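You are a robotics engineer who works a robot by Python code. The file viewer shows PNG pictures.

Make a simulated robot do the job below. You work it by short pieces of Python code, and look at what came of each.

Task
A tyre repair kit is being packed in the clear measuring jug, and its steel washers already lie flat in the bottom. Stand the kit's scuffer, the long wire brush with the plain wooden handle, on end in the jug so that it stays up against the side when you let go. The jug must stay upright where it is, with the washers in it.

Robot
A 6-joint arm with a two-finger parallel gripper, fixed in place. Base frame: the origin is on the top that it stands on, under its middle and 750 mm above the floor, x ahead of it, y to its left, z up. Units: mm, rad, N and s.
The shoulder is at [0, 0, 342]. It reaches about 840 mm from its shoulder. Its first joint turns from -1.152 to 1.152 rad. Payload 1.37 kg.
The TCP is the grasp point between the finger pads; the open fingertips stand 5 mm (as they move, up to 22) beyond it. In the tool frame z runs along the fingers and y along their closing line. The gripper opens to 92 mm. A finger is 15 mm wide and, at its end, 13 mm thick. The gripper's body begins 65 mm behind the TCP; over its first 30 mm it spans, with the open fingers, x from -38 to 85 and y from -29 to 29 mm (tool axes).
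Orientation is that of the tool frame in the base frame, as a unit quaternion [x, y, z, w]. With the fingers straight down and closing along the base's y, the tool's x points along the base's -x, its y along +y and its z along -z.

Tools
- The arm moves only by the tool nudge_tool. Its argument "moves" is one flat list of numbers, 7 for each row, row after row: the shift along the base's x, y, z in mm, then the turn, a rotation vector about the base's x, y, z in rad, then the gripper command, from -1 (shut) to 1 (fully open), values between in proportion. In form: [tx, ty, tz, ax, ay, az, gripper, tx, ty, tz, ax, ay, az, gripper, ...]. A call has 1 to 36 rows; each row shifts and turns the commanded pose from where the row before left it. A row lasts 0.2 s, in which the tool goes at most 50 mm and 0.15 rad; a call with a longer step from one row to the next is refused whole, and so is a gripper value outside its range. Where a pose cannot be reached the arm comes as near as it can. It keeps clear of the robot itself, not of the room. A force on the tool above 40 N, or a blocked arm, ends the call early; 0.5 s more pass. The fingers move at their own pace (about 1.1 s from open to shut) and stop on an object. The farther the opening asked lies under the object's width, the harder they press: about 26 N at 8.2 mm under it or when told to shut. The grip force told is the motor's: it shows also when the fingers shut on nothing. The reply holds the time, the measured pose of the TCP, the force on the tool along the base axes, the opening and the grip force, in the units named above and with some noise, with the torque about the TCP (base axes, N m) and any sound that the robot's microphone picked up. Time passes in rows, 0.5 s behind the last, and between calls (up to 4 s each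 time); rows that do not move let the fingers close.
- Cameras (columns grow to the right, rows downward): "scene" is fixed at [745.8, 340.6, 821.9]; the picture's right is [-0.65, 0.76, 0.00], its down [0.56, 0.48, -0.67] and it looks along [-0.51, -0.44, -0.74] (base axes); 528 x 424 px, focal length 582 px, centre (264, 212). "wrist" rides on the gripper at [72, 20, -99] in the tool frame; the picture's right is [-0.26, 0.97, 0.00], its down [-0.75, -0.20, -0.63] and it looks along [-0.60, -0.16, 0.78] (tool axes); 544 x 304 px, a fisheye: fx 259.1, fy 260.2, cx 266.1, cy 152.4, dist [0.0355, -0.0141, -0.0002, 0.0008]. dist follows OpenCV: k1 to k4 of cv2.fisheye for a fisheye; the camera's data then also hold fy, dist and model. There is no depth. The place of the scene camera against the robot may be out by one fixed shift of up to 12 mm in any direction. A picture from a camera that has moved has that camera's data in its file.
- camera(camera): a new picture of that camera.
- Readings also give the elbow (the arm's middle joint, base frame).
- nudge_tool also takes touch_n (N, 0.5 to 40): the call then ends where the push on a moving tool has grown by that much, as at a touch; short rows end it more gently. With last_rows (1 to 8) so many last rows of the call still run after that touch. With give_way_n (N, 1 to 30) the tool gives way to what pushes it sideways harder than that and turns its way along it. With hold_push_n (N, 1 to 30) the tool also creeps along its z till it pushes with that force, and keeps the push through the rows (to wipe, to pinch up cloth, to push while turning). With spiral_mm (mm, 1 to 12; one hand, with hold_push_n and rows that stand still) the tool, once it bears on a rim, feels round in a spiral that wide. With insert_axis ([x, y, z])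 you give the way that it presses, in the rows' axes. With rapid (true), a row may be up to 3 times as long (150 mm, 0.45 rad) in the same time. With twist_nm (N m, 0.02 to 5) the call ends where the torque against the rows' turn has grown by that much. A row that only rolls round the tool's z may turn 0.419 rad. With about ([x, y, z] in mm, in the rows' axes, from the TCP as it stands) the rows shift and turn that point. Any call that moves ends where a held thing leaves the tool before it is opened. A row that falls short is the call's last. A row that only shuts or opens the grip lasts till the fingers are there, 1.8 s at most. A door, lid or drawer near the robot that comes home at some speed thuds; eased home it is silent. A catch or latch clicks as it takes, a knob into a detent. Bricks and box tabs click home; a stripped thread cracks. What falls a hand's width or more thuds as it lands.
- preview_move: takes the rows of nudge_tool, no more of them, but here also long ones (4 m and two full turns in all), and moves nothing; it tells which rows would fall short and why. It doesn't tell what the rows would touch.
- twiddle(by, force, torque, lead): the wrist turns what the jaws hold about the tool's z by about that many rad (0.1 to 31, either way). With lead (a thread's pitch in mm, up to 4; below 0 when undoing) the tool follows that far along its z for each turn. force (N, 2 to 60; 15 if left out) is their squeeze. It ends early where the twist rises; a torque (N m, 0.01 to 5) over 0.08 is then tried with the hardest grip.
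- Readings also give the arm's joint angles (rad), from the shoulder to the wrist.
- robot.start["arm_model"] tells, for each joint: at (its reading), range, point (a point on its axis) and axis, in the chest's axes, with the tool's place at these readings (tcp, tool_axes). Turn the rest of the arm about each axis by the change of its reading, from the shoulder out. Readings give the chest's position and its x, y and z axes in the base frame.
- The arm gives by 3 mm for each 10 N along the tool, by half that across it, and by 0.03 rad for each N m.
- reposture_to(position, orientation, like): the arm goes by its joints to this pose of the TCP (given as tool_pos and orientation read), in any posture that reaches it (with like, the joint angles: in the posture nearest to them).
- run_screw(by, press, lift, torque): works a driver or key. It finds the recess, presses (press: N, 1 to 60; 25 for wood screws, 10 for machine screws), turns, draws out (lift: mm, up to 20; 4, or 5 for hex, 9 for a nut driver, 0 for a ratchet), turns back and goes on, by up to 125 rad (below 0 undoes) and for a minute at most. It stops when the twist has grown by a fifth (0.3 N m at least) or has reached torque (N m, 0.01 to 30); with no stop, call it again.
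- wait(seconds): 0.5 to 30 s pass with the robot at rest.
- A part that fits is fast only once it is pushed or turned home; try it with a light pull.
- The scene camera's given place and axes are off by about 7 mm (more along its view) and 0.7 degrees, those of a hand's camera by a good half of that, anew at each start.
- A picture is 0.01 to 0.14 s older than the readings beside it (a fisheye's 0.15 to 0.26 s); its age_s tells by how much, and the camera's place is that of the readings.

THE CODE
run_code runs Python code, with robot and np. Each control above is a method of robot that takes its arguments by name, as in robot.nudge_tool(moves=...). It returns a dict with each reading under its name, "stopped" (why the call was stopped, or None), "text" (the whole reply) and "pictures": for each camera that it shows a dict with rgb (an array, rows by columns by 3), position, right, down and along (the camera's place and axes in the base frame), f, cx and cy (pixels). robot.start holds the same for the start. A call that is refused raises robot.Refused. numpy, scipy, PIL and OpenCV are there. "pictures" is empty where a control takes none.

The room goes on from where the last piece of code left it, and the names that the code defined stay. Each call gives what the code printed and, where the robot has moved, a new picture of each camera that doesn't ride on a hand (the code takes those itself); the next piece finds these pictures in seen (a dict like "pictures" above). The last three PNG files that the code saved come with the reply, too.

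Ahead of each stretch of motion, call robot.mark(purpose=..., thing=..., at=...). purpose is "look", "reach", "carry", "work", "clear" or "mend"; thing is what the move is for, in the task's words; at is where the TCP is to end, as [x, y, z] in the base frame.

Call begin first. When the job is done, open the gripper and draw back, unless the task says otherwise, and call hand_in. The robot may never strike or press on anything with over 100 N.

Request:
begin()

```text
The code runs in /workdir/runs/start0.
clock: 0.0
tool_pos: [368.2, 252.9, 382.3]
orientation: [0.0, 1.0, -0.001, 0.0]
force: [-0.5, 0.6, 0.1]
moment: [0.01, -0.02, -0.01]
gripper_width: 92.1
gripper_force: 0.0
joint angles: [-0.602, 0.421, 0.0, 1.546, 0.0, 1.173, 0.602]
elbow: [143.5, 100.7, 657.5]
chest position: [0.4, -0.6, 341.4]
chest axes: [[1.0, 0.0004, 0.0], [-0.0004, 1.0, 0.0], [0.0, 0.0, 1.0]]
at 0 s; pictures: scene
```

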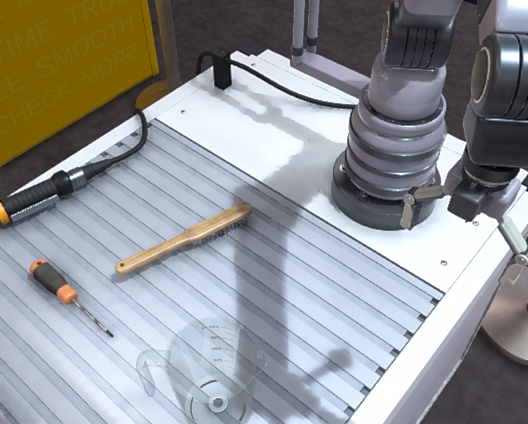

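```python
from PIL import Image
import cv2
print(robot.start.keys())
print(robot.start['arm_model'])
s=robot.start['pictures']['scene']
print({k:v for k,v in s.items() if k!='rgb'})
Image.fromarray(s['rgb']).resize((1584,1272),Image.LANCZOS).save('s0.png')
r=robot.camera(camera='wrist')
w=r['pictures']['wrist']
print({k:v for k,v in w.items() if k!='rgb'})
Image.fromarray(w['rgb']).resize((1632,912),Image.LANCZOS).save('w0.png')
```

```text
dict_keys(['stopped', 'text', 'clock', 'tool_pos', 'orientation', 'force', 'moment', 'gripper_width', 'gripper_force', 'joint angles', 'elbow', 'chest position', 'chest axes', 'pictures', 'arm_model'])
{'at': [-0.60214, 0.42115, 0.0, 1.54689, -0.00017, 1.17356, 0.60214], 'range': [[-1.11701, 1.11701], [-1.46608, 2.05949], [0.0, 0.0], [0.03491, 2.56563], [-2.86234, 2.86234], [-2.00713, 2.00713], [-3.00197, 3.00197]], 'point': [[0.0, 0.0, -122.0], [0.0, 0.0, 0.0], [36.2, 24.9, 98.1], [143.7, 98.8, 314.6], [221.9, 152.5, 307.9], [367.4, 252.5, 233.8], [367.4, 252.5, 165.8]], 'axis': [[0.0, 0.0, -1.0], [-0.5664, 0.8241, 0.0], [0.0, 0.0, 0.0], [-0.5664, 0.8241, 0.0], [0.7599, 0.5223, -0.3869], [-0.5665, 0.8241, -0.0002], [0.0002, -0.0002, -1.0]], 'slides': [False, False, False, False, False, False, False], 'tcp': [367.4, 252.5, 39.8], 'tool_axes': [[-1.0, -0.0001, -0.0002], [-0.0001, 1.0, -0.0002], [0.0002, -0.0002, -1.0]]}
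{'position': array([745.8, 340.6, 821.9]), 'right': array([-0.6487,  0.7611,  0.    ]), 'down': array([ 0.5631,  0.48  , -0.6727]), 'along': array([-0.5119, -0.4364, -0.7399]), 'f': 582.5, 'cx': 264.0, 'cy': 212.0, 'age_s': 0.052}
{'position': array([294.1, 272.6, 480.9]), 'right': array([2.614e-01, 9.652e-01, 5.000e-04]), 'down': array([ 0.752 , -0.204 ,  0.6267]), 'along': array([ 0.605 , -0.1635, -0.7793]), 'f': 259.1, 'cx': 266.1, 'cy': 152.4, 'fy': 260.2, 'dist': array([ 0.0355, -0.0141, -0.0002,  0.0008]), 'model': 'fisheye', 'age_s': 0.161}
at 0 s; pictures: s0.png, w0.png
```

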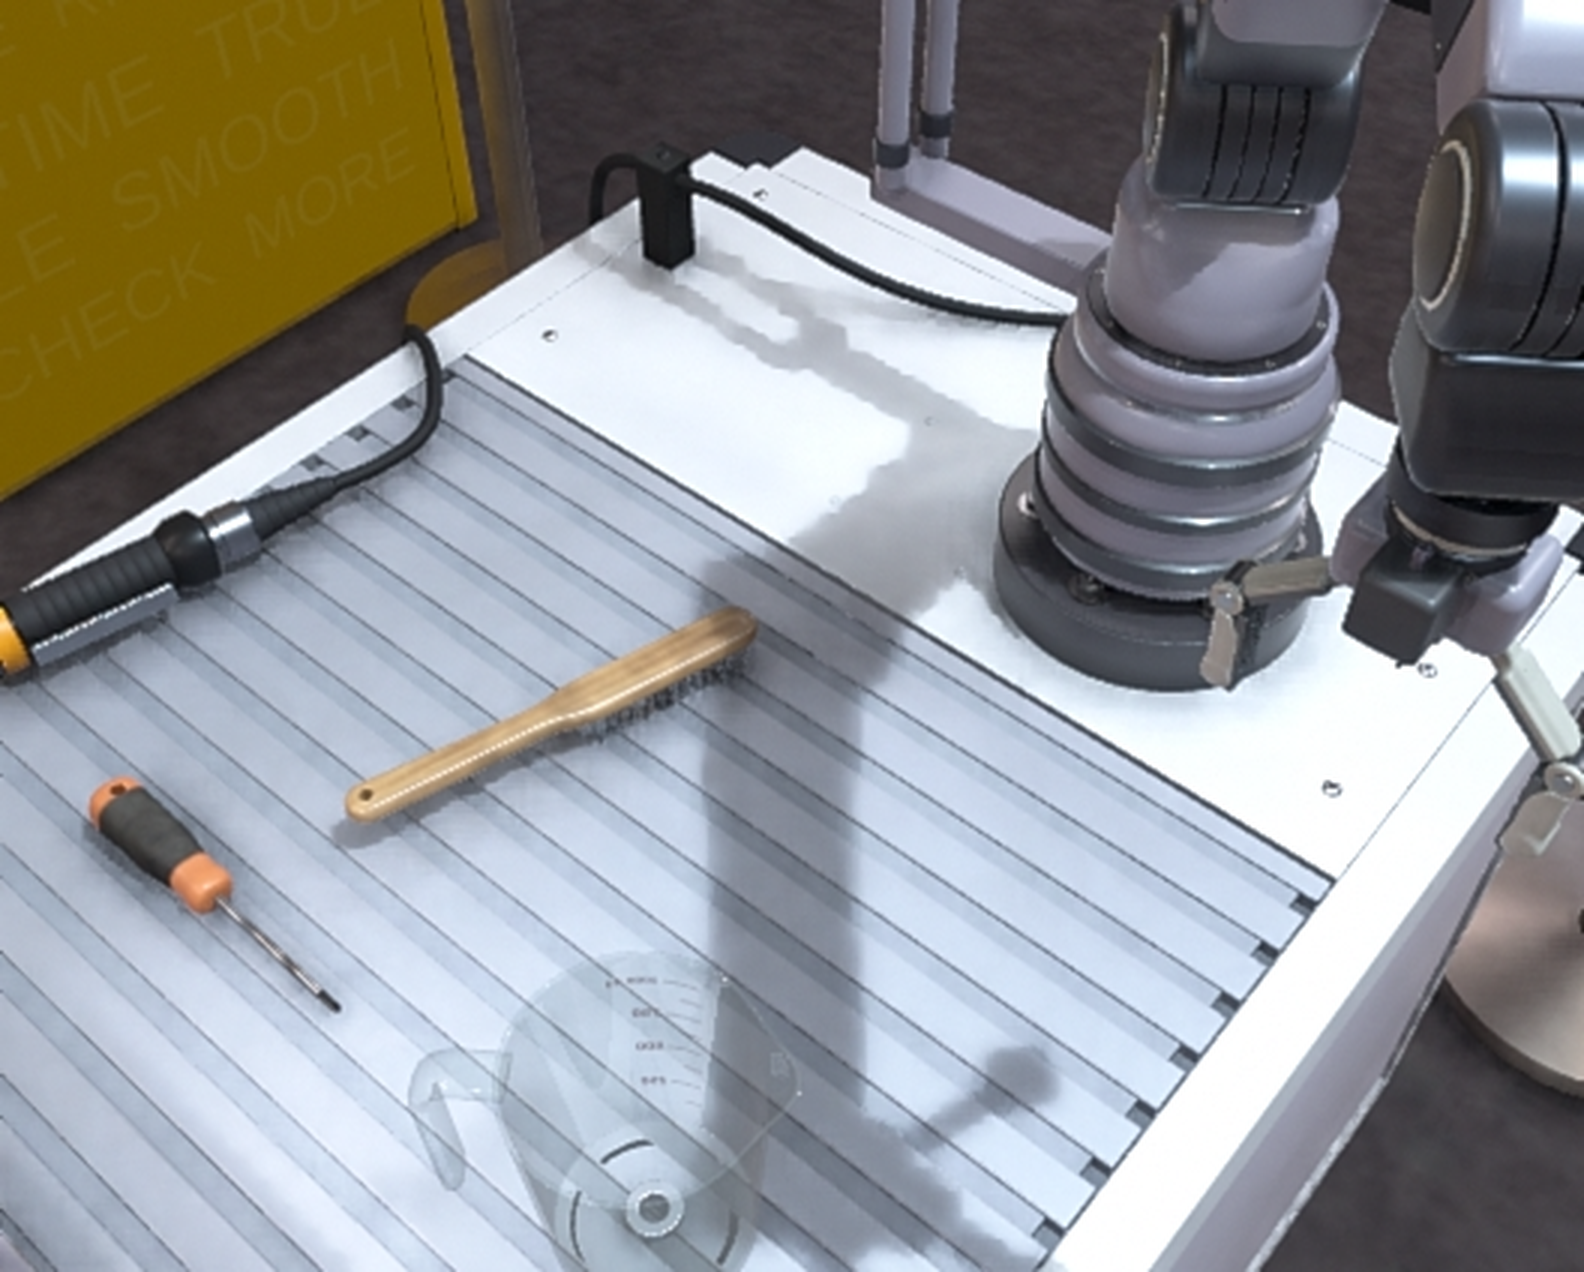

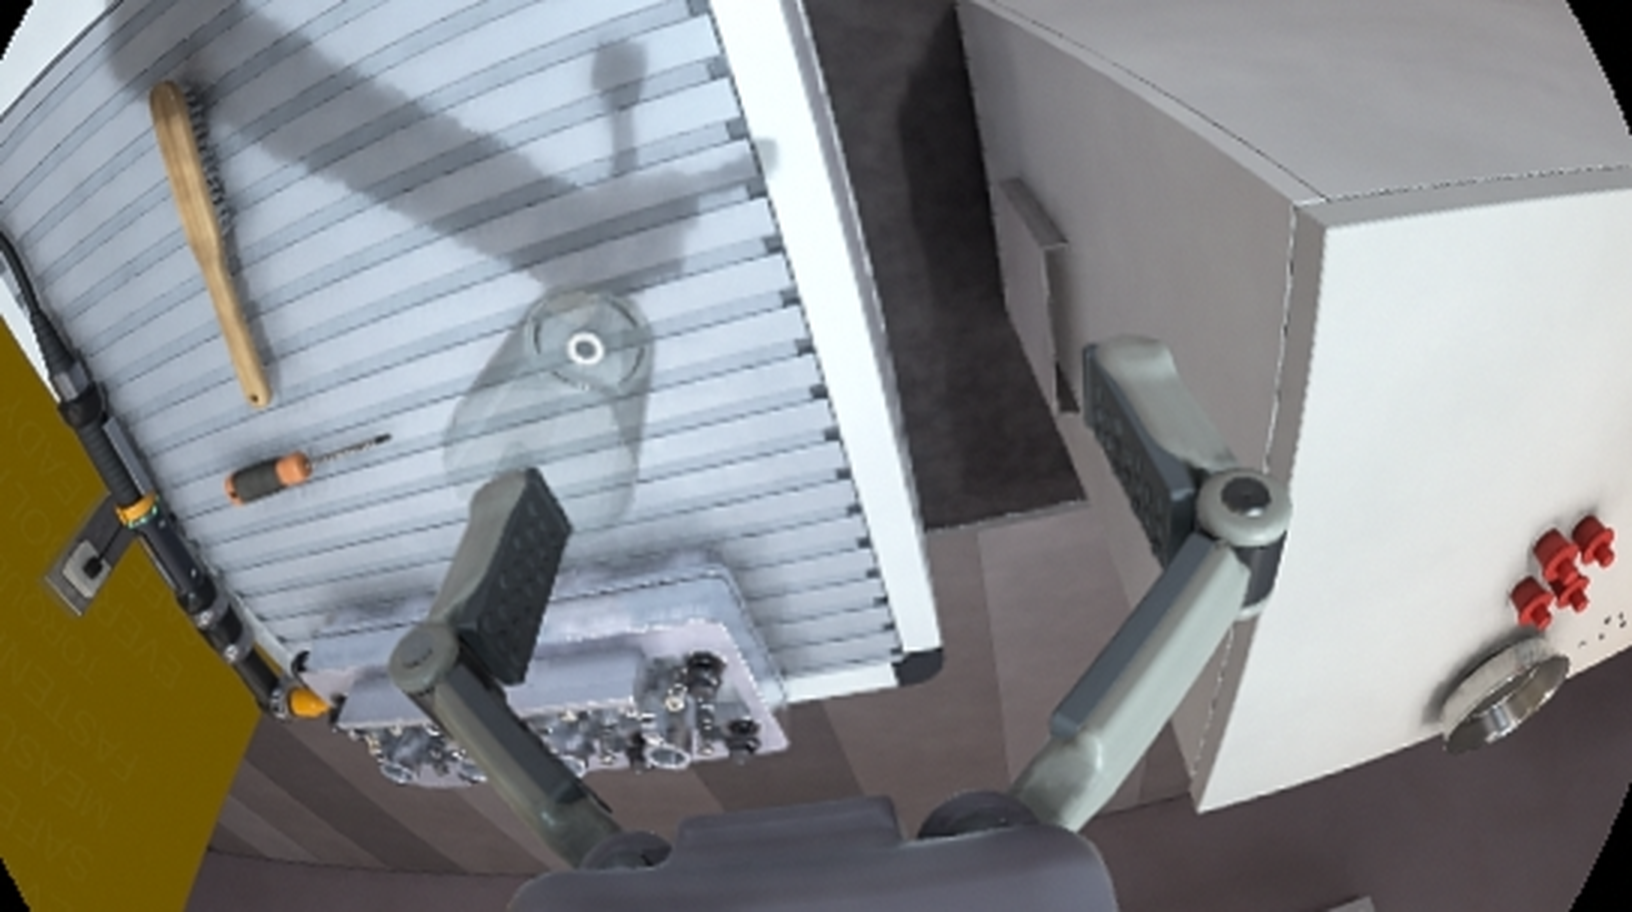

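```python
from scipy.spatial.transform import Rotation as Rot
def ray(c,u,v):
    if c.get('model')=='fisheye':
        K=np.array([[c['f'],0,c['cx']],[0,c['fy'],c['cy']],[0,0,1]])
        x=(u-c['cx'])/c['f']; y=(v-c['cy'])/c['fy']
        td=np.hypot(x,y); th=td; k=c['dist']
        for i in range(20):
            th=td/(1+k[0]*th**2+k[1]*th**4+k[2]*th**6+k[3]*th**8)
        d=np.array([np.sin(th)*x/max(td,1e-9),np.sin(th)*y/max(td,1e-9),np.cos(th)])
    else:
        d=np.array([(u-c['cx'])/c['f'],(v-c['cy'])/c['f'],1])
    d=d[0]*np.array(c['right'])+d[1]*np.array(c['down'])+d[2]*np.array(c['along'])
    return np.array(c['position'],float),d/np.linalg.norm(d)
def proj(c,P):
    P=np.asarray(P,float)-c['position']
    x=P@c['right'];y=P@c['down'];z=P@c['along']
    if c.get('model')=='fisheye':
        r=np.hypot(x,y);th=np.arctan2(r,z);k=c['dist']
        td=th*(1+k[0]*th**2+k[1]*th**4+k[2]*th**6+k[3]*th**8)
        return np.stack([c['cx']+c['f']*td*x/r,c['cy']+c['fy']*td*y/r],-1)
    return np.stack([c['cx']+c['f']*x/z,c['cy']+c['f']*y/z],-1)
def onz(c,u,v,z):
    p,d=ray(c,u,v); return p+d*(z-p[2])/d[2]
def tri(*obs):
    A=np.zeros((3,3));b=np.zeros(3);rs=[]
    for c,u,v in obs:
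        p,d=ray(c,u,v);M=np.eye(3)-np.outer(d,d);A+=M;b+=M@p;rs.append((p,M))
    X=np.linalg.solve(A,b)
    return X.round(1),[round(float(np.linalg.norm(M@(X-p))),1) for p,M in rs]
def S(u,v,k=3): return ((u+.5)/k-.5,(v+.5)/k-.5)
for name,a,b in [('hole',(366,794),(255,397)),('tip',(745,620),(165,88)),('washer',(655,1208),(586,348)),('sdtip',(338,1007),(389,437)),('sdend',(118,789),(232,490))]:
    print(name,tri((s,*S(*a)),(w,*S(*b))), onz(s,*S(*a),0).round(),onz(w,*S(*b),0).round())
def crop(c,x0,y0,x1,y1,k,name):
    im=Image.fromarray(c['rgb']).crop((x0,y0,x1,y1)).resize(((x1-x0)*k,(y1-y0)*k),Image.BICUBIC); im.save(name); return im
crop(s,100,190,270,300,8,'a.png');crop(s,120,300,290,424,8,'b.png');crop(w,30,10,250,200,6,'c.png')
```

```text
hole (array([ 456.5, -212.9,   53.2]), [2.5, 2.5]) [ 435. -254.    0.] [ 477. -269.    0.]
tip (array([ 221. , -143.6,   46.7]), [3.9, 3.9]) [ 186. -177.    0.] [ 215. -183.    0.]
washer (array([515.8,  58.5,  23.6]), [0.5, 0.5]) [509.  50.   0.] [527.  48.   0.]
sdtip (array([ 543.2, -141.7,   20.4]), [1.6, 1.6]) [ 537. -156.    0.] [ 554. -158.    0.]
sdend (array([ 538.3, -333.6,   37.6]), [1.9, 1.9]) [ 527. -368.    0.] [ 559. -382.    0.]
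at 0 s; pictures: a.png, b.png, c.png
```

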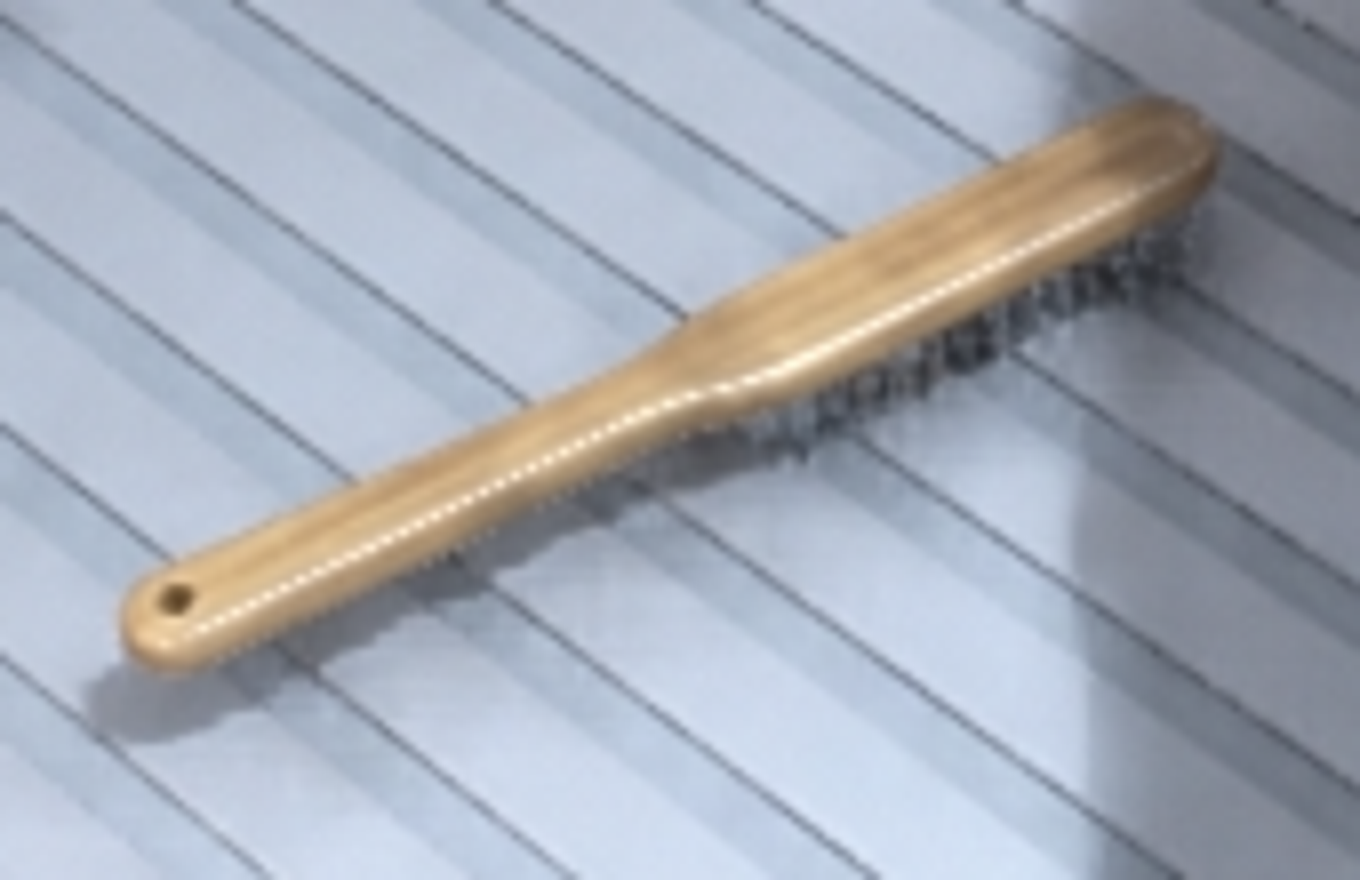

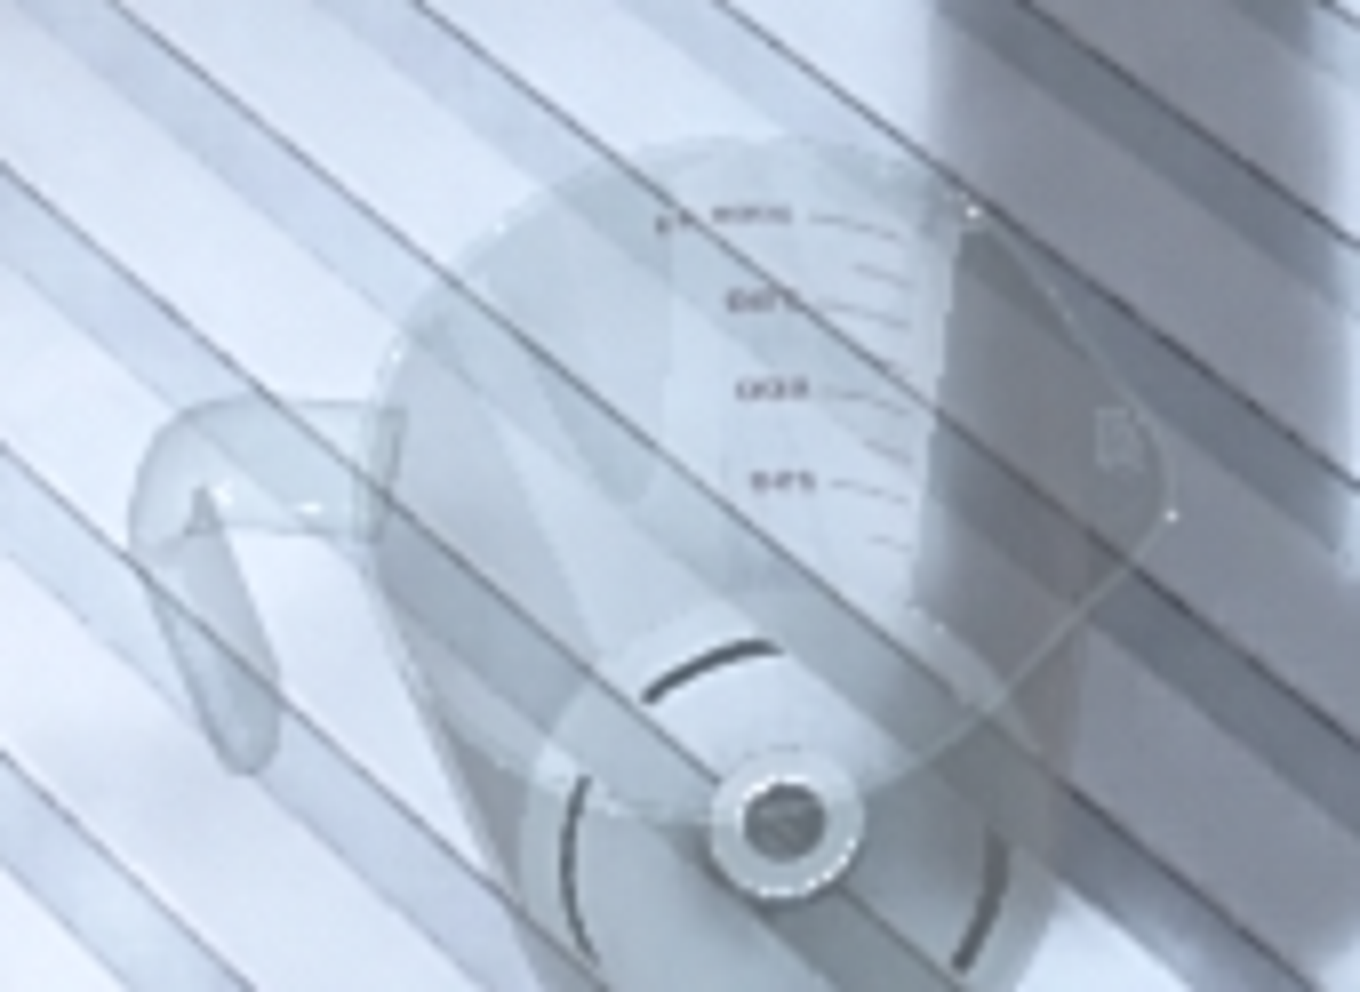

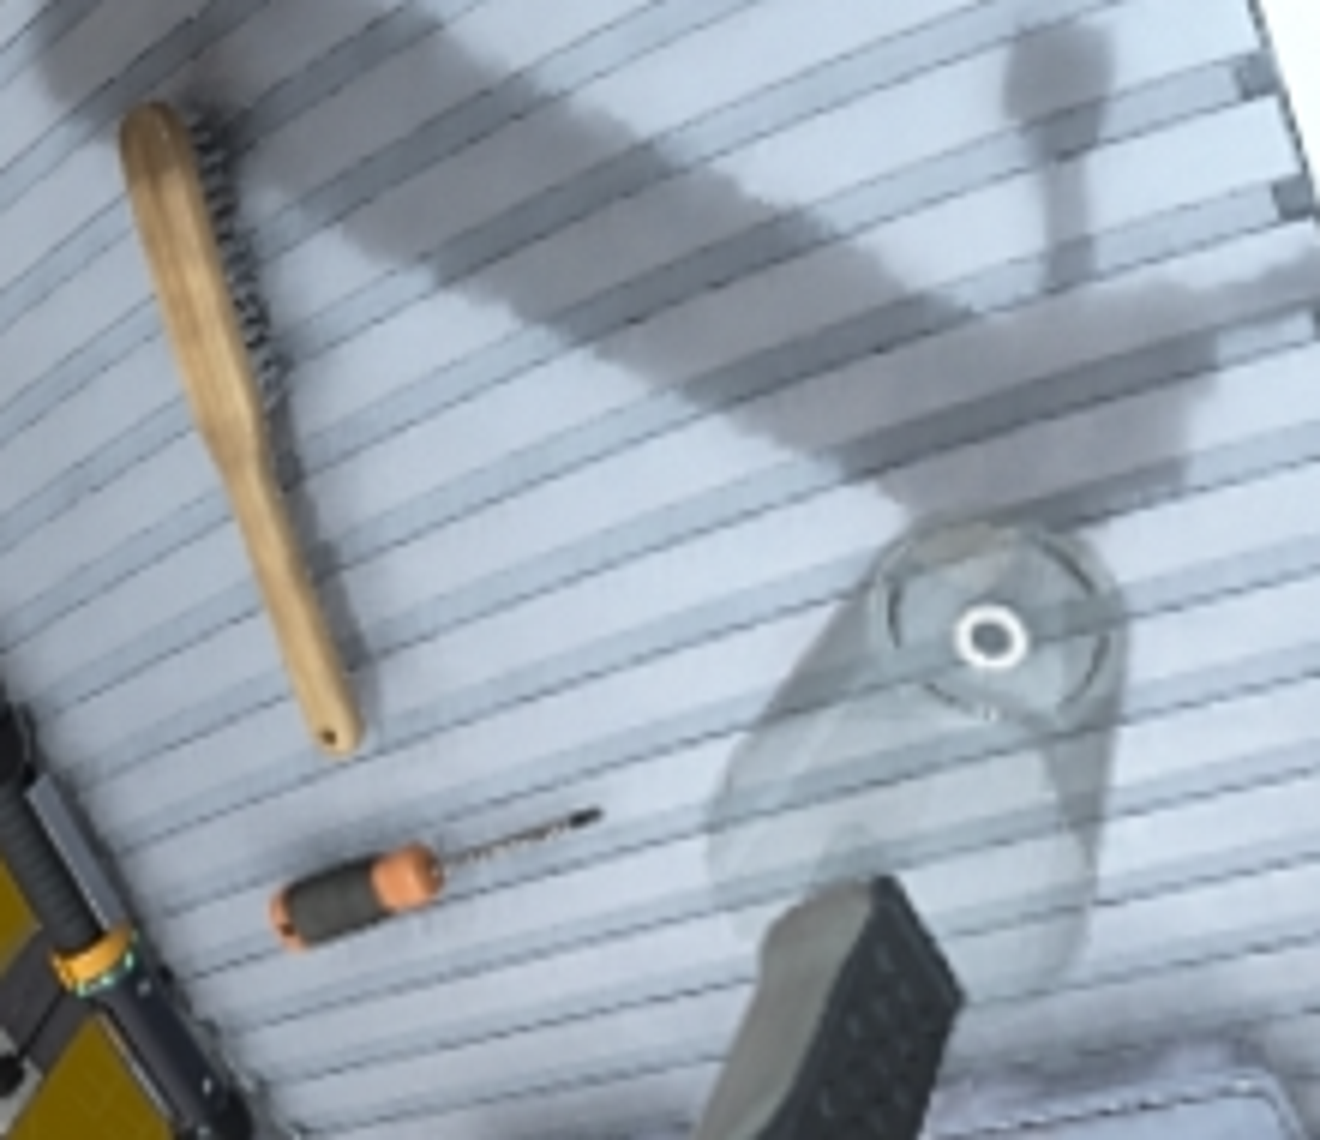

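```python
def avg(cam,n=8):
    ims=[];c=None
    for i in range(n):
        c=robot.camera(camera=cam)['pictures'][cam]; ims.append(c['rgb'].astype(float))
    c=dict(c); c['rgb']=np.mean(ims,0).round().astype(np.uint8); return c
s=avg('scene'); w=avg('wrist')
print(w['position'],w['along'])
def rect(c,z,x0=100,x1=750,y0=-450,y1=330,k=1.5,name=None):
    xs=np.arange(x0,x1,1/k);ys=np.arange(y0,y1,1/k)
    Y,X=np.meshgrid(ys,xs)
    uv=proj(c,np.stack([X,Y,np.full_like(X,z)],-1)).astype(np.float32)
    im=cv2.remap(c['rgb'],uv[...,0],uv[...,1],cv2.INTER_CUBIC)
    for x in range(int(np.ceil(x0/100))*100,x1,100):
        for y in range(int(np.ceil(y0/100))*100,y1,100):
            cv2.drawMarker(im,(int((y-y0)*k),int((x-x0)*k)),(255,0,0),cv2.MARKER_CROSS,8,1)
    if name: Image.fromarray(im).save(name)
    return im
a=rect(s,0,x0=-150,name='a.png');b=rect(w,0,x0=-150,name='b.png')
```

```text
[294.1 272.6 480.9] [ 0.605  -0.1635 -0.7793]
at 0 s; pictures: a.png, b.png
```

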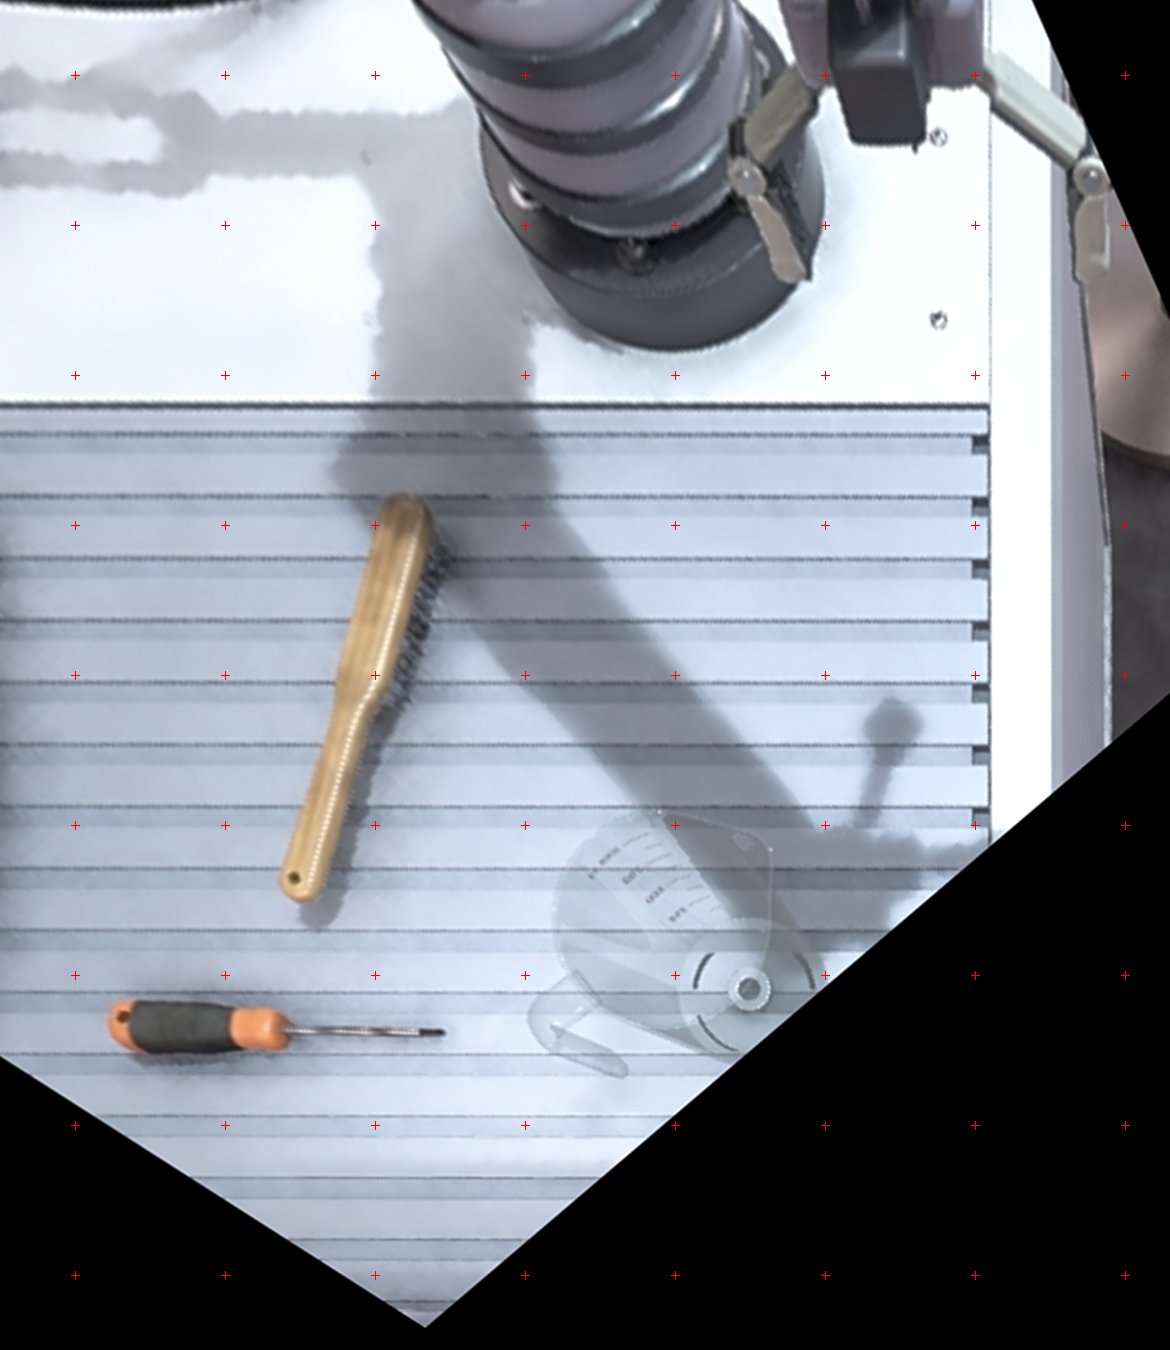

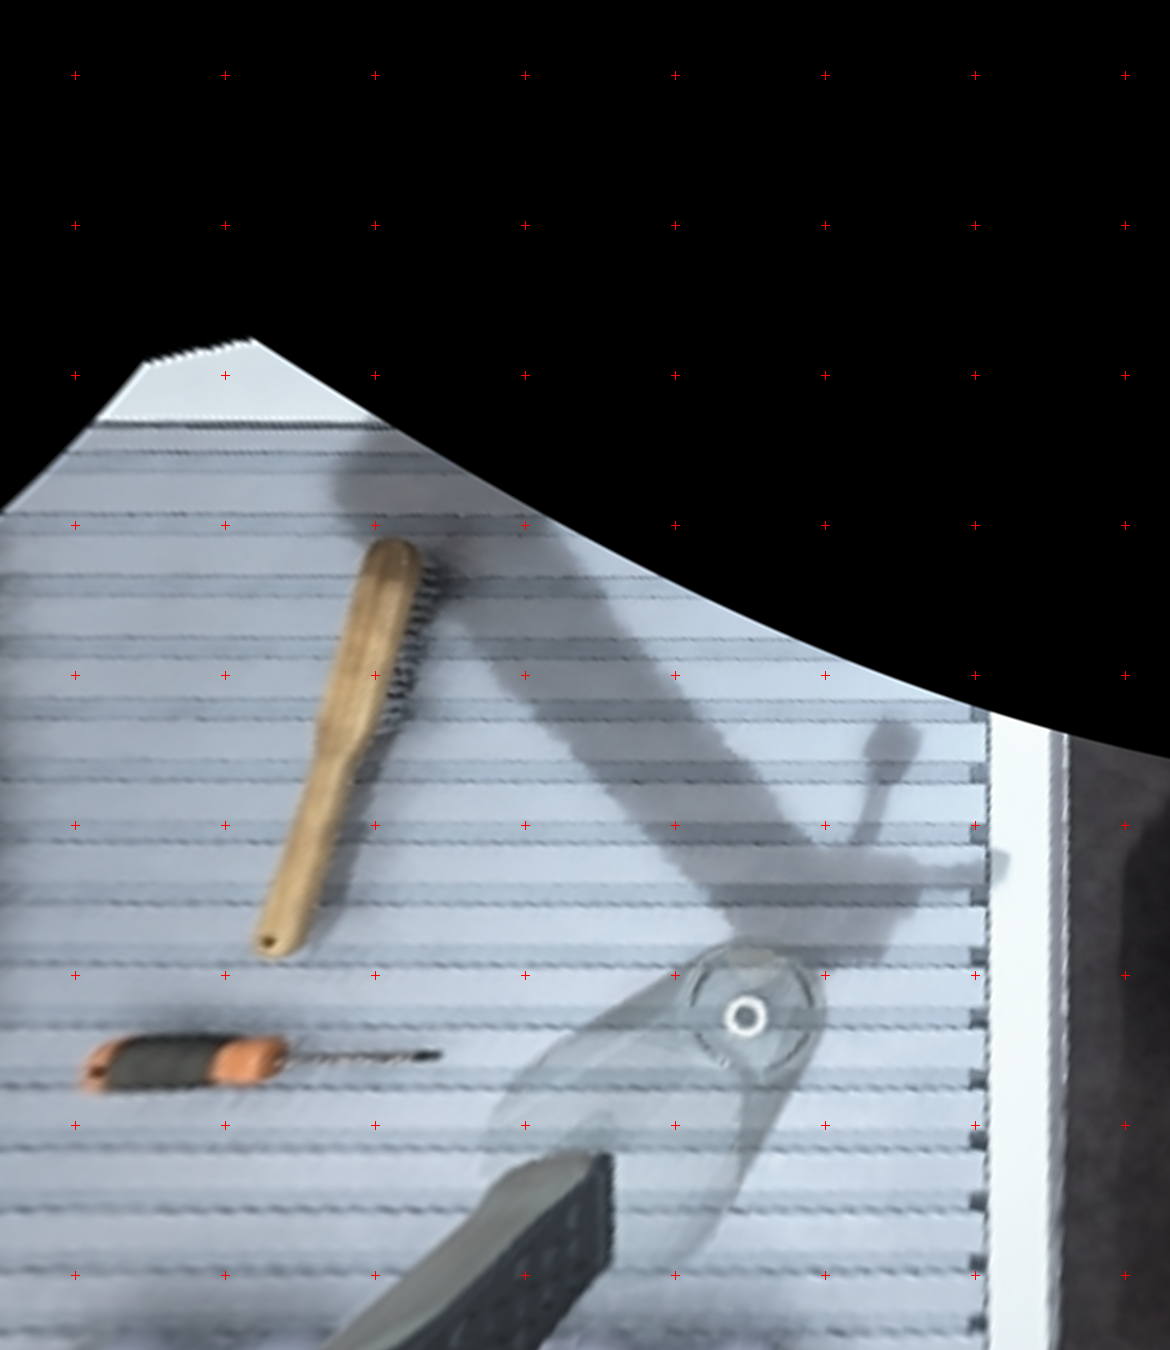

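```python
from scipy.spatial.transform import Slerp
from scipy.optimize import least_squares
def RT(yaw,tilt):
    p=np.radians(yaw);t=np.radians(tilt)
    z=np.array([np.sin(t)*np.cos(p),np.sin(t)*np.sin(p),-np.cos(t)]);y=np.array([-np.sin(p),np.cos(p),0]);x=np.cross(y,z)
    return Rot.from_matrix(np.stack([x,y,z],1))
am=robot.start['arm_model']; CH=np.array([0,0,342.])
def fk(q):
    R=Rot.identity();t=np.zeros(3)
    for i in range(7):
        ax=np.array(am['axis'][i]);
        if not ax.any(): continue
        p=np.array(am['point'][i]);Ri=Rot.from_rotvec(ax/np.linalg.norm(ax)*(q[i]-am['at'][i]))
        t=R.apply(p-Ri.apply(p))+t;R=R*Ri
    return R.apply(am['tcp'])+t+CH,R*Rot.from_matrix(np.array(am['tool_axes']).T)
def ik(P,R,q0):
    q0=np.array(q0)
    def f(q):
        p,r=fk(q);return np.r_[p-P,200*(r*R.inv()).as_rotvec(),0.3*(q-q0)]
    return least_squares(f,q0).x
def rows_from(poses,grips):
    out=[]
    for (p0,r0),(p1,r1),g in zip(poses[:-1],poses[1:],grips):
        out+= list(np.array(p1)-np.array(p0))+list((r1*r0.inv()).as_rotvec())+[g]
    return [float(v) for v in out]
P0=np.array(robot.start['tool_pos']);R0=Rot.from_quat(robot.start['orientation'])
way=[(P0,R0),((388,47,290),RT(-7,-17)),((412,-204,110),RT(-16,-38)),((412,-204,33),RT(-16,-38)),((412,-204,150),RT(-18,-25)),((450,-100,330),RT(-10,20)),((492,52,390),RT(6,52)),((492,52,220),RT(6,52)),((445,47,215),RT(6,68)),((385,41,260),RT(6,62))]
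q=am['at']
for P,R in way:
    q=ik(np.array(P),R,q);print(np.round(P),q.round(2))
print(robot.preview_move(moves=rows_from(way,[1]*20))['text'])
```

```text
[368. 253. 382.] [-0.6   0.42  0.    1.54 -0.    1.18  0.6 ]
[388  47 290] [-0.09  0.54 -0.    1.73  0.07  1.16  0.18]
[ 412 -204  110] [ 0.42  1.24 -0.    1.07 -0.09  1.49 -0.11]
[ 412 -204   33] [ 0.42  1.42 -0.    0.95 -0.09  1.43 -0.1 ]
[ 412 -204  150] [ 0.44  1.02 -0.    1.34 -0.06  1.22 -0.09]
[ 450 -100  330] [ 0.23  0.37 -0.    1.89  0.03  0.54 -0.08]
[492  52 390] [-0.11  0.25 -0.    2.09  0.01 -0.1  -0.  ]
[492  52 220] [-0.11  0.66 -0.    2.24  0.   -0.67 -0.  ]
[445  47 215] [-0.11  0.8  -0.    2.49  0.   -1.33  0.  ]
[385  41 260] [-0.11  0.54 -0.    2.69  0.   -1.17  0.  ]
would fall short: row 6, 7, 8, 9 (row 6: the arm can't take that pose from this posture; short by 29.0 mm and 0.105 rad; no clear posture reaches the last pose from here; it does with the tool turned by [-0.244, -0.017, -0.454] rad about the base axes)
at 0 s; pictures: scene
```

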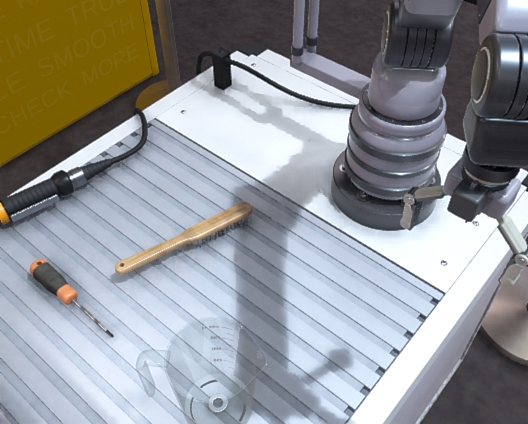

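```python
J=np.array([520,55,0.])
for yaw in (6,25,40,55):
    u=np.array([np.cos(np.radians(yaw)),np.sin(np.radians(yaw)),0]);Z=np.array([0,0,1.])
    way=[(P0,R0),((412,-204,110),RT(-16,-40)),((412,-204,33),RT(-16,-40)),((412,-204,120),RT(-12,-34)),((440,-130,280),RT((yaw-16)/2+8,5)),(J-20*u+390*Z,RT(yaw,48)),(J-30*u+222*Z,RT(yaw,52)),(J-72*u+215*Z,RT(yaw,66)),(J-135*u+270*Z,RT(yaw,62))]
    q=am['at'];print('yaw',yaw)
    for (Pa,Ra),(Pb,Rb) in zip(way[:-1],way[1:]):
        for t in np.linspace(0,1,6)[1:]:
            q=ik(np.array(Pa)*(1-t)+np.array(Pb)*t,Slerp([0,1],Rot.concatenate([Ra,Rb]))(t),q)
        print(np.round(Pb),q.round(2))
    print(robot.preview_move(moves=rows_from(way,[1]*20))['text'])
```

```text
yaw 6
[ 412 -204  110] [ 0.42  1.26 -0.    1.03 -0.09  1.55 -0.11]
[ 412 -204   33] [ 0.42  1.45 -0.    0.89 -0.09  1.49 -0.1 ]
[ 412 -204  120] [ 0.41  1.17 -0.    1.17 -0.11  1.39 -0.15]
[ 440 -130  280] [ 0.3   0.54 -0.    1.74  0.04  0.78 -0.38]
[500.  53. 390.] [-0.11  0.27 -0.    2.01 -0.02  0.03  0.02]
[490.  52. 222.] [-0.11  0.66 -0.    2.24  0.   -0.66 -0.  ]
[448.  47. 215.] [-0.11  0.77 -0.    2.47  0.   -1.25  0.  ]
[386.  41. 270.] [-0.11  0.49 -0.    2.69  0.   -1.12  0.  ]
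would fall short: row 8 (row 8: joint 3 at its end (1 is at the shoulder); short by 52.0 mm and 0.035 rad; no clear posture reaches the last pose from here; it does with the tool turned by [-0.035, 0.262, 0.0] rad about the base axes)
yaw 25
[ 412 -204  110] [ 0.42  1.26 -0.    1.03 -0.09  1.55 -0.11]
[ 412 -204   33] [ 0.42  1.45 -0.    0.89 -0.09  1.49 -0.1 ]
[ 412 -204  120] [ 0.41  1.17 -0.    1.17 -0.11  1.39 -0.15]
[ 440 -130  280] [ 0.31  0.54 -0.    1.74  0.06  0.79 -0.57]
[502.  47. 390.] [ 0.04  0.3  -0.    1.96  1.3   0.36 -1.61]
[493.  42. 222.] [ 0.06  0.67 -0.    2.19  2.49  0.67 -2.93]
[455.  25. 215.] [ 0.17  0.78 -0.    2.38  2.54  1.17 -3.15]
[398.  -2. 270.] [ 0.3   0.51 -0.    2.56  2.38  1.03 -3.08]
would fall short: row 7, 8 (row 7: joint 6 at its end (1 is at the shoulder); short by 27.0 mm and 0.157 rad; another posture of the arm reaches the last pose)
yaw 40
[ 412 -204  110] [ 0.42  1.26 -0.    1.03 -0.09  1.55 -0.11]
[ 412 -204   33] [ 0.42  1.45 -0.    0.89 -0.09  1.49 -0.1 ]
[ 412 -204  120] [ 0.41  1.17 -0.    1.17 -0.11  1.39 -0.15]
[ 440 -130  280] [ 0.31  0.54 -0.    1.73  0.07  0.8  -0.71]
[505.  42. 390.] [ 0.13  0.36 -0.    1.86  1.18  0.63 -1.72]
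[497.  36. 222.] [ 0.16  0.71 -0.    2.07  1.98  0.71 -2.72]
[465.   9. 215.] [ 0.31  0.8  -0.    2.21  2.08  1.09 -3.02]
[417. -32. 270.] [ 0.46  0.57 -0.    2.32  1.84  1.   -2.87]
every row is in reach
yaw 55
[ 412 -204  110] [ 0.42  1.26 -0.    1.03 -0.09  1.55 -0.11]
[ 412 -204   33] [ 0.42  1.45 -0.    0.89 -0.09  1.49 -0.1 ]
[ 412 -204  120] [ 0.41  1.17 -0.    1.17 -0.11  1.39 -0.15]
[ 440 -130  280] [ 0.31  0.55 -0.    1.73  0.09  0.81 -0.85]
[509.  39. 390.] [ 0.18  0.45 -0.    1.72  1.06  0.89 -1.81]
[503.  30. 222.] [ 0.22  0.77 -0.    1.9   1.55  0.82 -2.53]
[479.  -4. 215.] [ 0.38  0.86  0.    1.98  1.66  1.1  -2.81]
[443. -56. 270.] [ 0.52  0.68  0.    2.02  1.43  1.09 -2.64]
every row is in reach
at 0 s; pictures: scene
```

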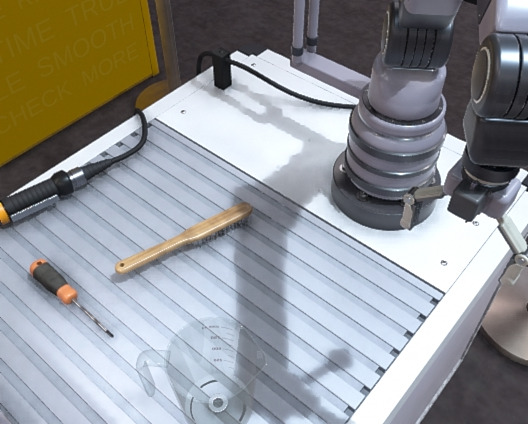

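```python
from scipy.interpolate import CubicSpline
def pose(r): return np.array(r['tool_pos'],float),Rot.from_quat(r['orientation'])
def ease(n):
    t=np.linspace(0,1,n+1); return t*t*(3-2*t)*0.7+0.3*t
def line(A,B,n):
    sl=Slerp([0,1],Rot.concatenate([A[1],B[1]]))
    return [(np.array(A[0])*(1-t)+np.array(B[0])*t,sl(min(t,1))) for t in ease(n)]
def show(r):
    print({k:r[k] for k in ('stopped','clock','tool_pos','orientation','force','moment','gripper_width','gripper_force','joint angles')})
def up(c,k,name): Image.fromarray(c['rgb']).resize((c['rgb'].shape[1]*k,c['rgb'].shape[0]*k),Image.BICUBIC).save(name)
cmd=(P0,R0)
M=(np.array([388,40,290.]),RT(-7,-18))
robot.mark(purpose='reach',thing='scuffer (wire brush)',at=[412,-204,33])
ps=line(cmd,M,8)
r=robot.nudge_tool(moves=rows_from(ps,[1]*8));cmd=M;show(r)
w1=avg('wrist');s1=avg('scene');r1=robot.camera(camera='wrist');show(r1)
up(w1,3,'a.png')
```

```text
{'stopped': None, 'clock': 2.1, 'tool_pos': [385.6, 38.2, 289.3], 'orientation': [0.06, 0.986, 0.01, -0.157], 'force': [0.0, 0.7, -0.7], 'moment': [0.0, 0.0, -0.03], 'gripper_width': 92.1, 'gripper_force': 0.1, 'joint angles': [-0.07, 0.545, 0.0, 1.728, 0.066, 1.178, 0.159]}
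Traceback (most recent call last):
  File "code6", line 17, in <module>
    w1=avg('wrist');s1=avg('scene');r1=robot.camera(camera='wrist');show(r1)
                                                                    ~~~~^^^^
  File "code6", line 10, in show
    print({k:r[k] for k in ('stopped','clock','tool_pos','orientation','force','moment','gripper_width','gripper_force','joint angles')})
             ~^^^
KeyError: 'clock'
at 2 s; pictures: scene
```

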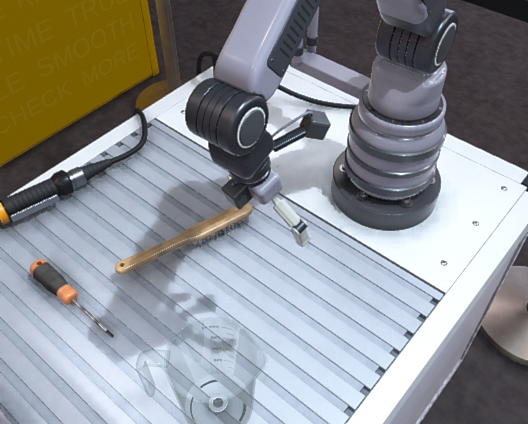

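```python
print(r1.keys(), w1['position'],w1['along'])
up(w1,3,'a.png')
im=np.array(crop(s1,170,60,350,260,6,'b.png'))
P,R=pose(r)
for nm,p in [('tcp',(0,0,0)),('cam',(72,20,-99)),('palm',(0,0,-65)),('f+',(0,46,5)),('f-',(0,-46,5)),('wr',(0,0,-194)),('x85',(85,0,-80)),('x-38',(-38,0,-80))]:
    uv=proj(s1,P+R.apply(p)); x,y=int((uv[0]+.5-170)*6),int((uv[1]+.5-60)*6)
    cv2.drawMarker(im,(x,y),(255,0,0),cv2.MARKER_CROSS,14,2);cv2.putText(im,nm,(x+5,y-5),0,0.7,(255,0,0),2)
Image.fromarray(im).save('b.png')
```

```text
dict_keys(['stopped', 'text', 'taken', 'pictures']) [350.3  63.  406.4] [ 0.3096 -0.2023 -0.9291]
at 2 s; pictures: a.png, b.png
```

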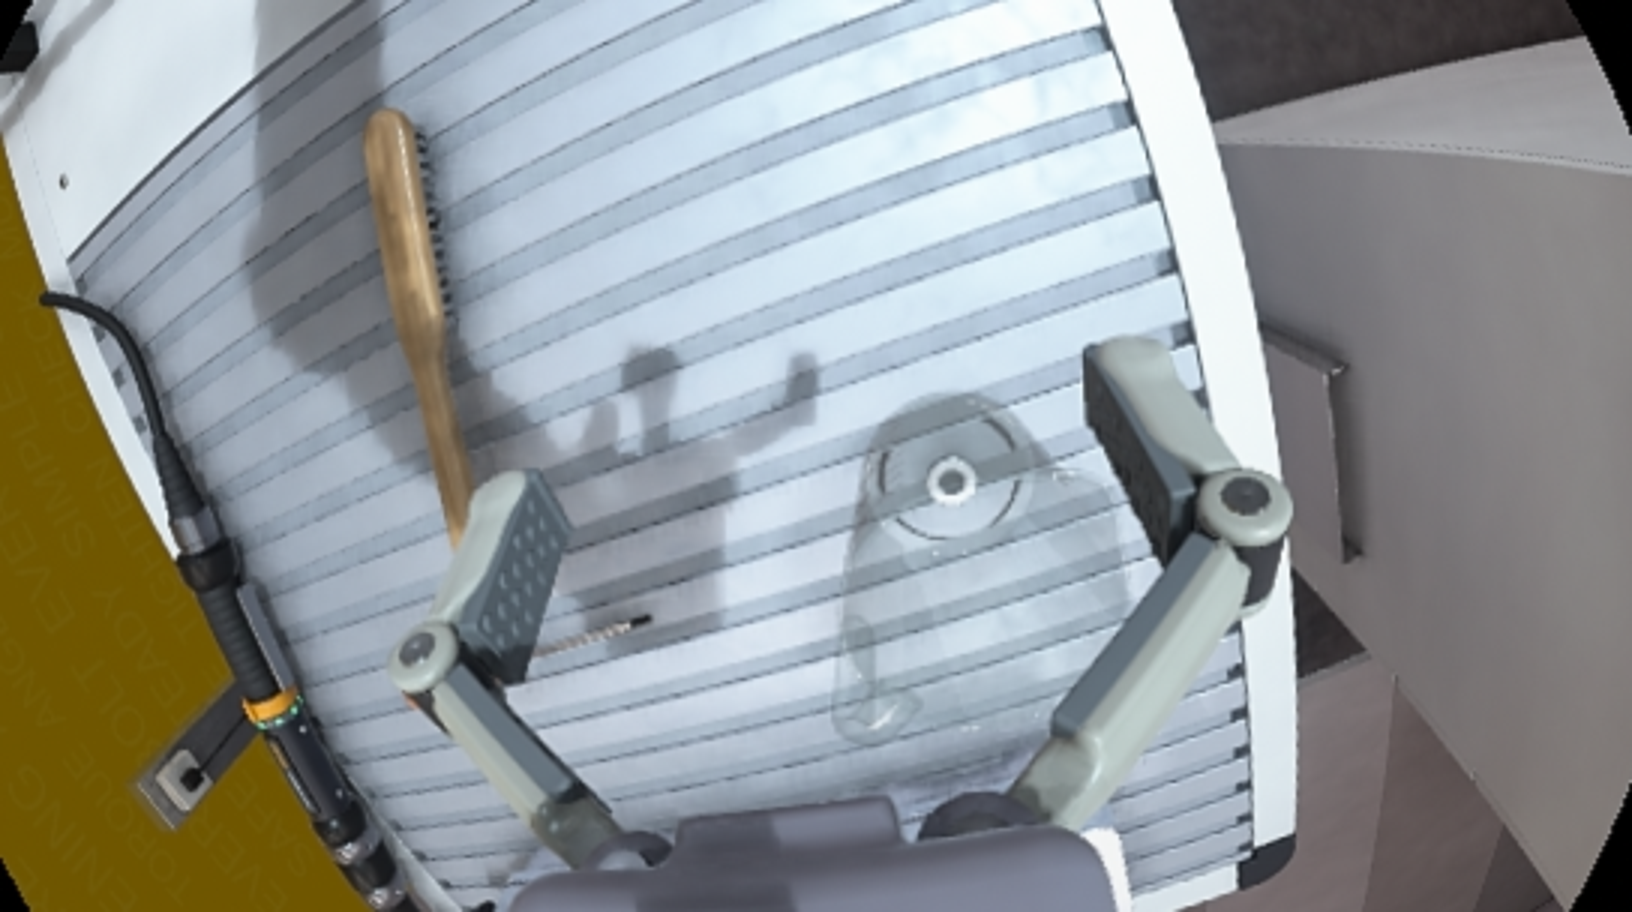

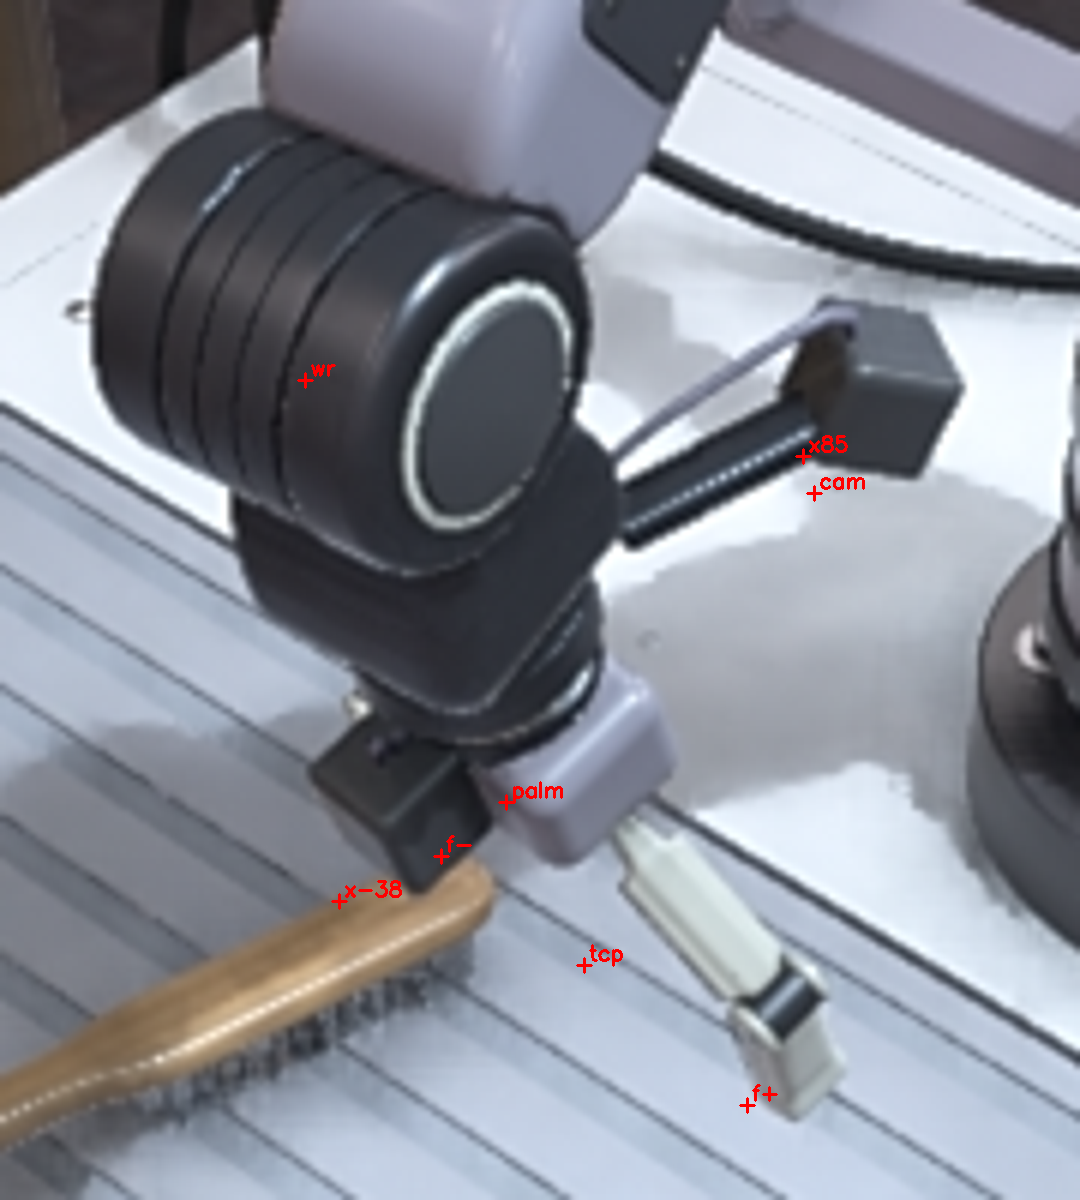

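```python
rect(w1,0,x0=0,y0=-550,name='a.png')
def enh(c,x0,y0,x1,y1,k,name,lo=None,hi=None):
    a=c['rgb'][y0:y1,x0:x1].astype(np.float32)
    a=cv2.resize(a,None,fx=k,fy=k,interpolation=cv2.INTER_CUBIC)
    lo=np.percentile(a,2) if lo is None else lo; hi=np.percentile(a,99) if hi is None else hi
    a=np.clip((a-lo)/(hi-lo)*255,0,255).astype(np.uint8)
    if name: Image.fromarray(a).save(name)
    return a
enh(w1,260,115,400,265,8,'b.png',110,235)
enh(s1,125,305,285,424,8,'c.png',90,235);
```

```text
at 2 s; pictures: a.png, b.png, c.png
```

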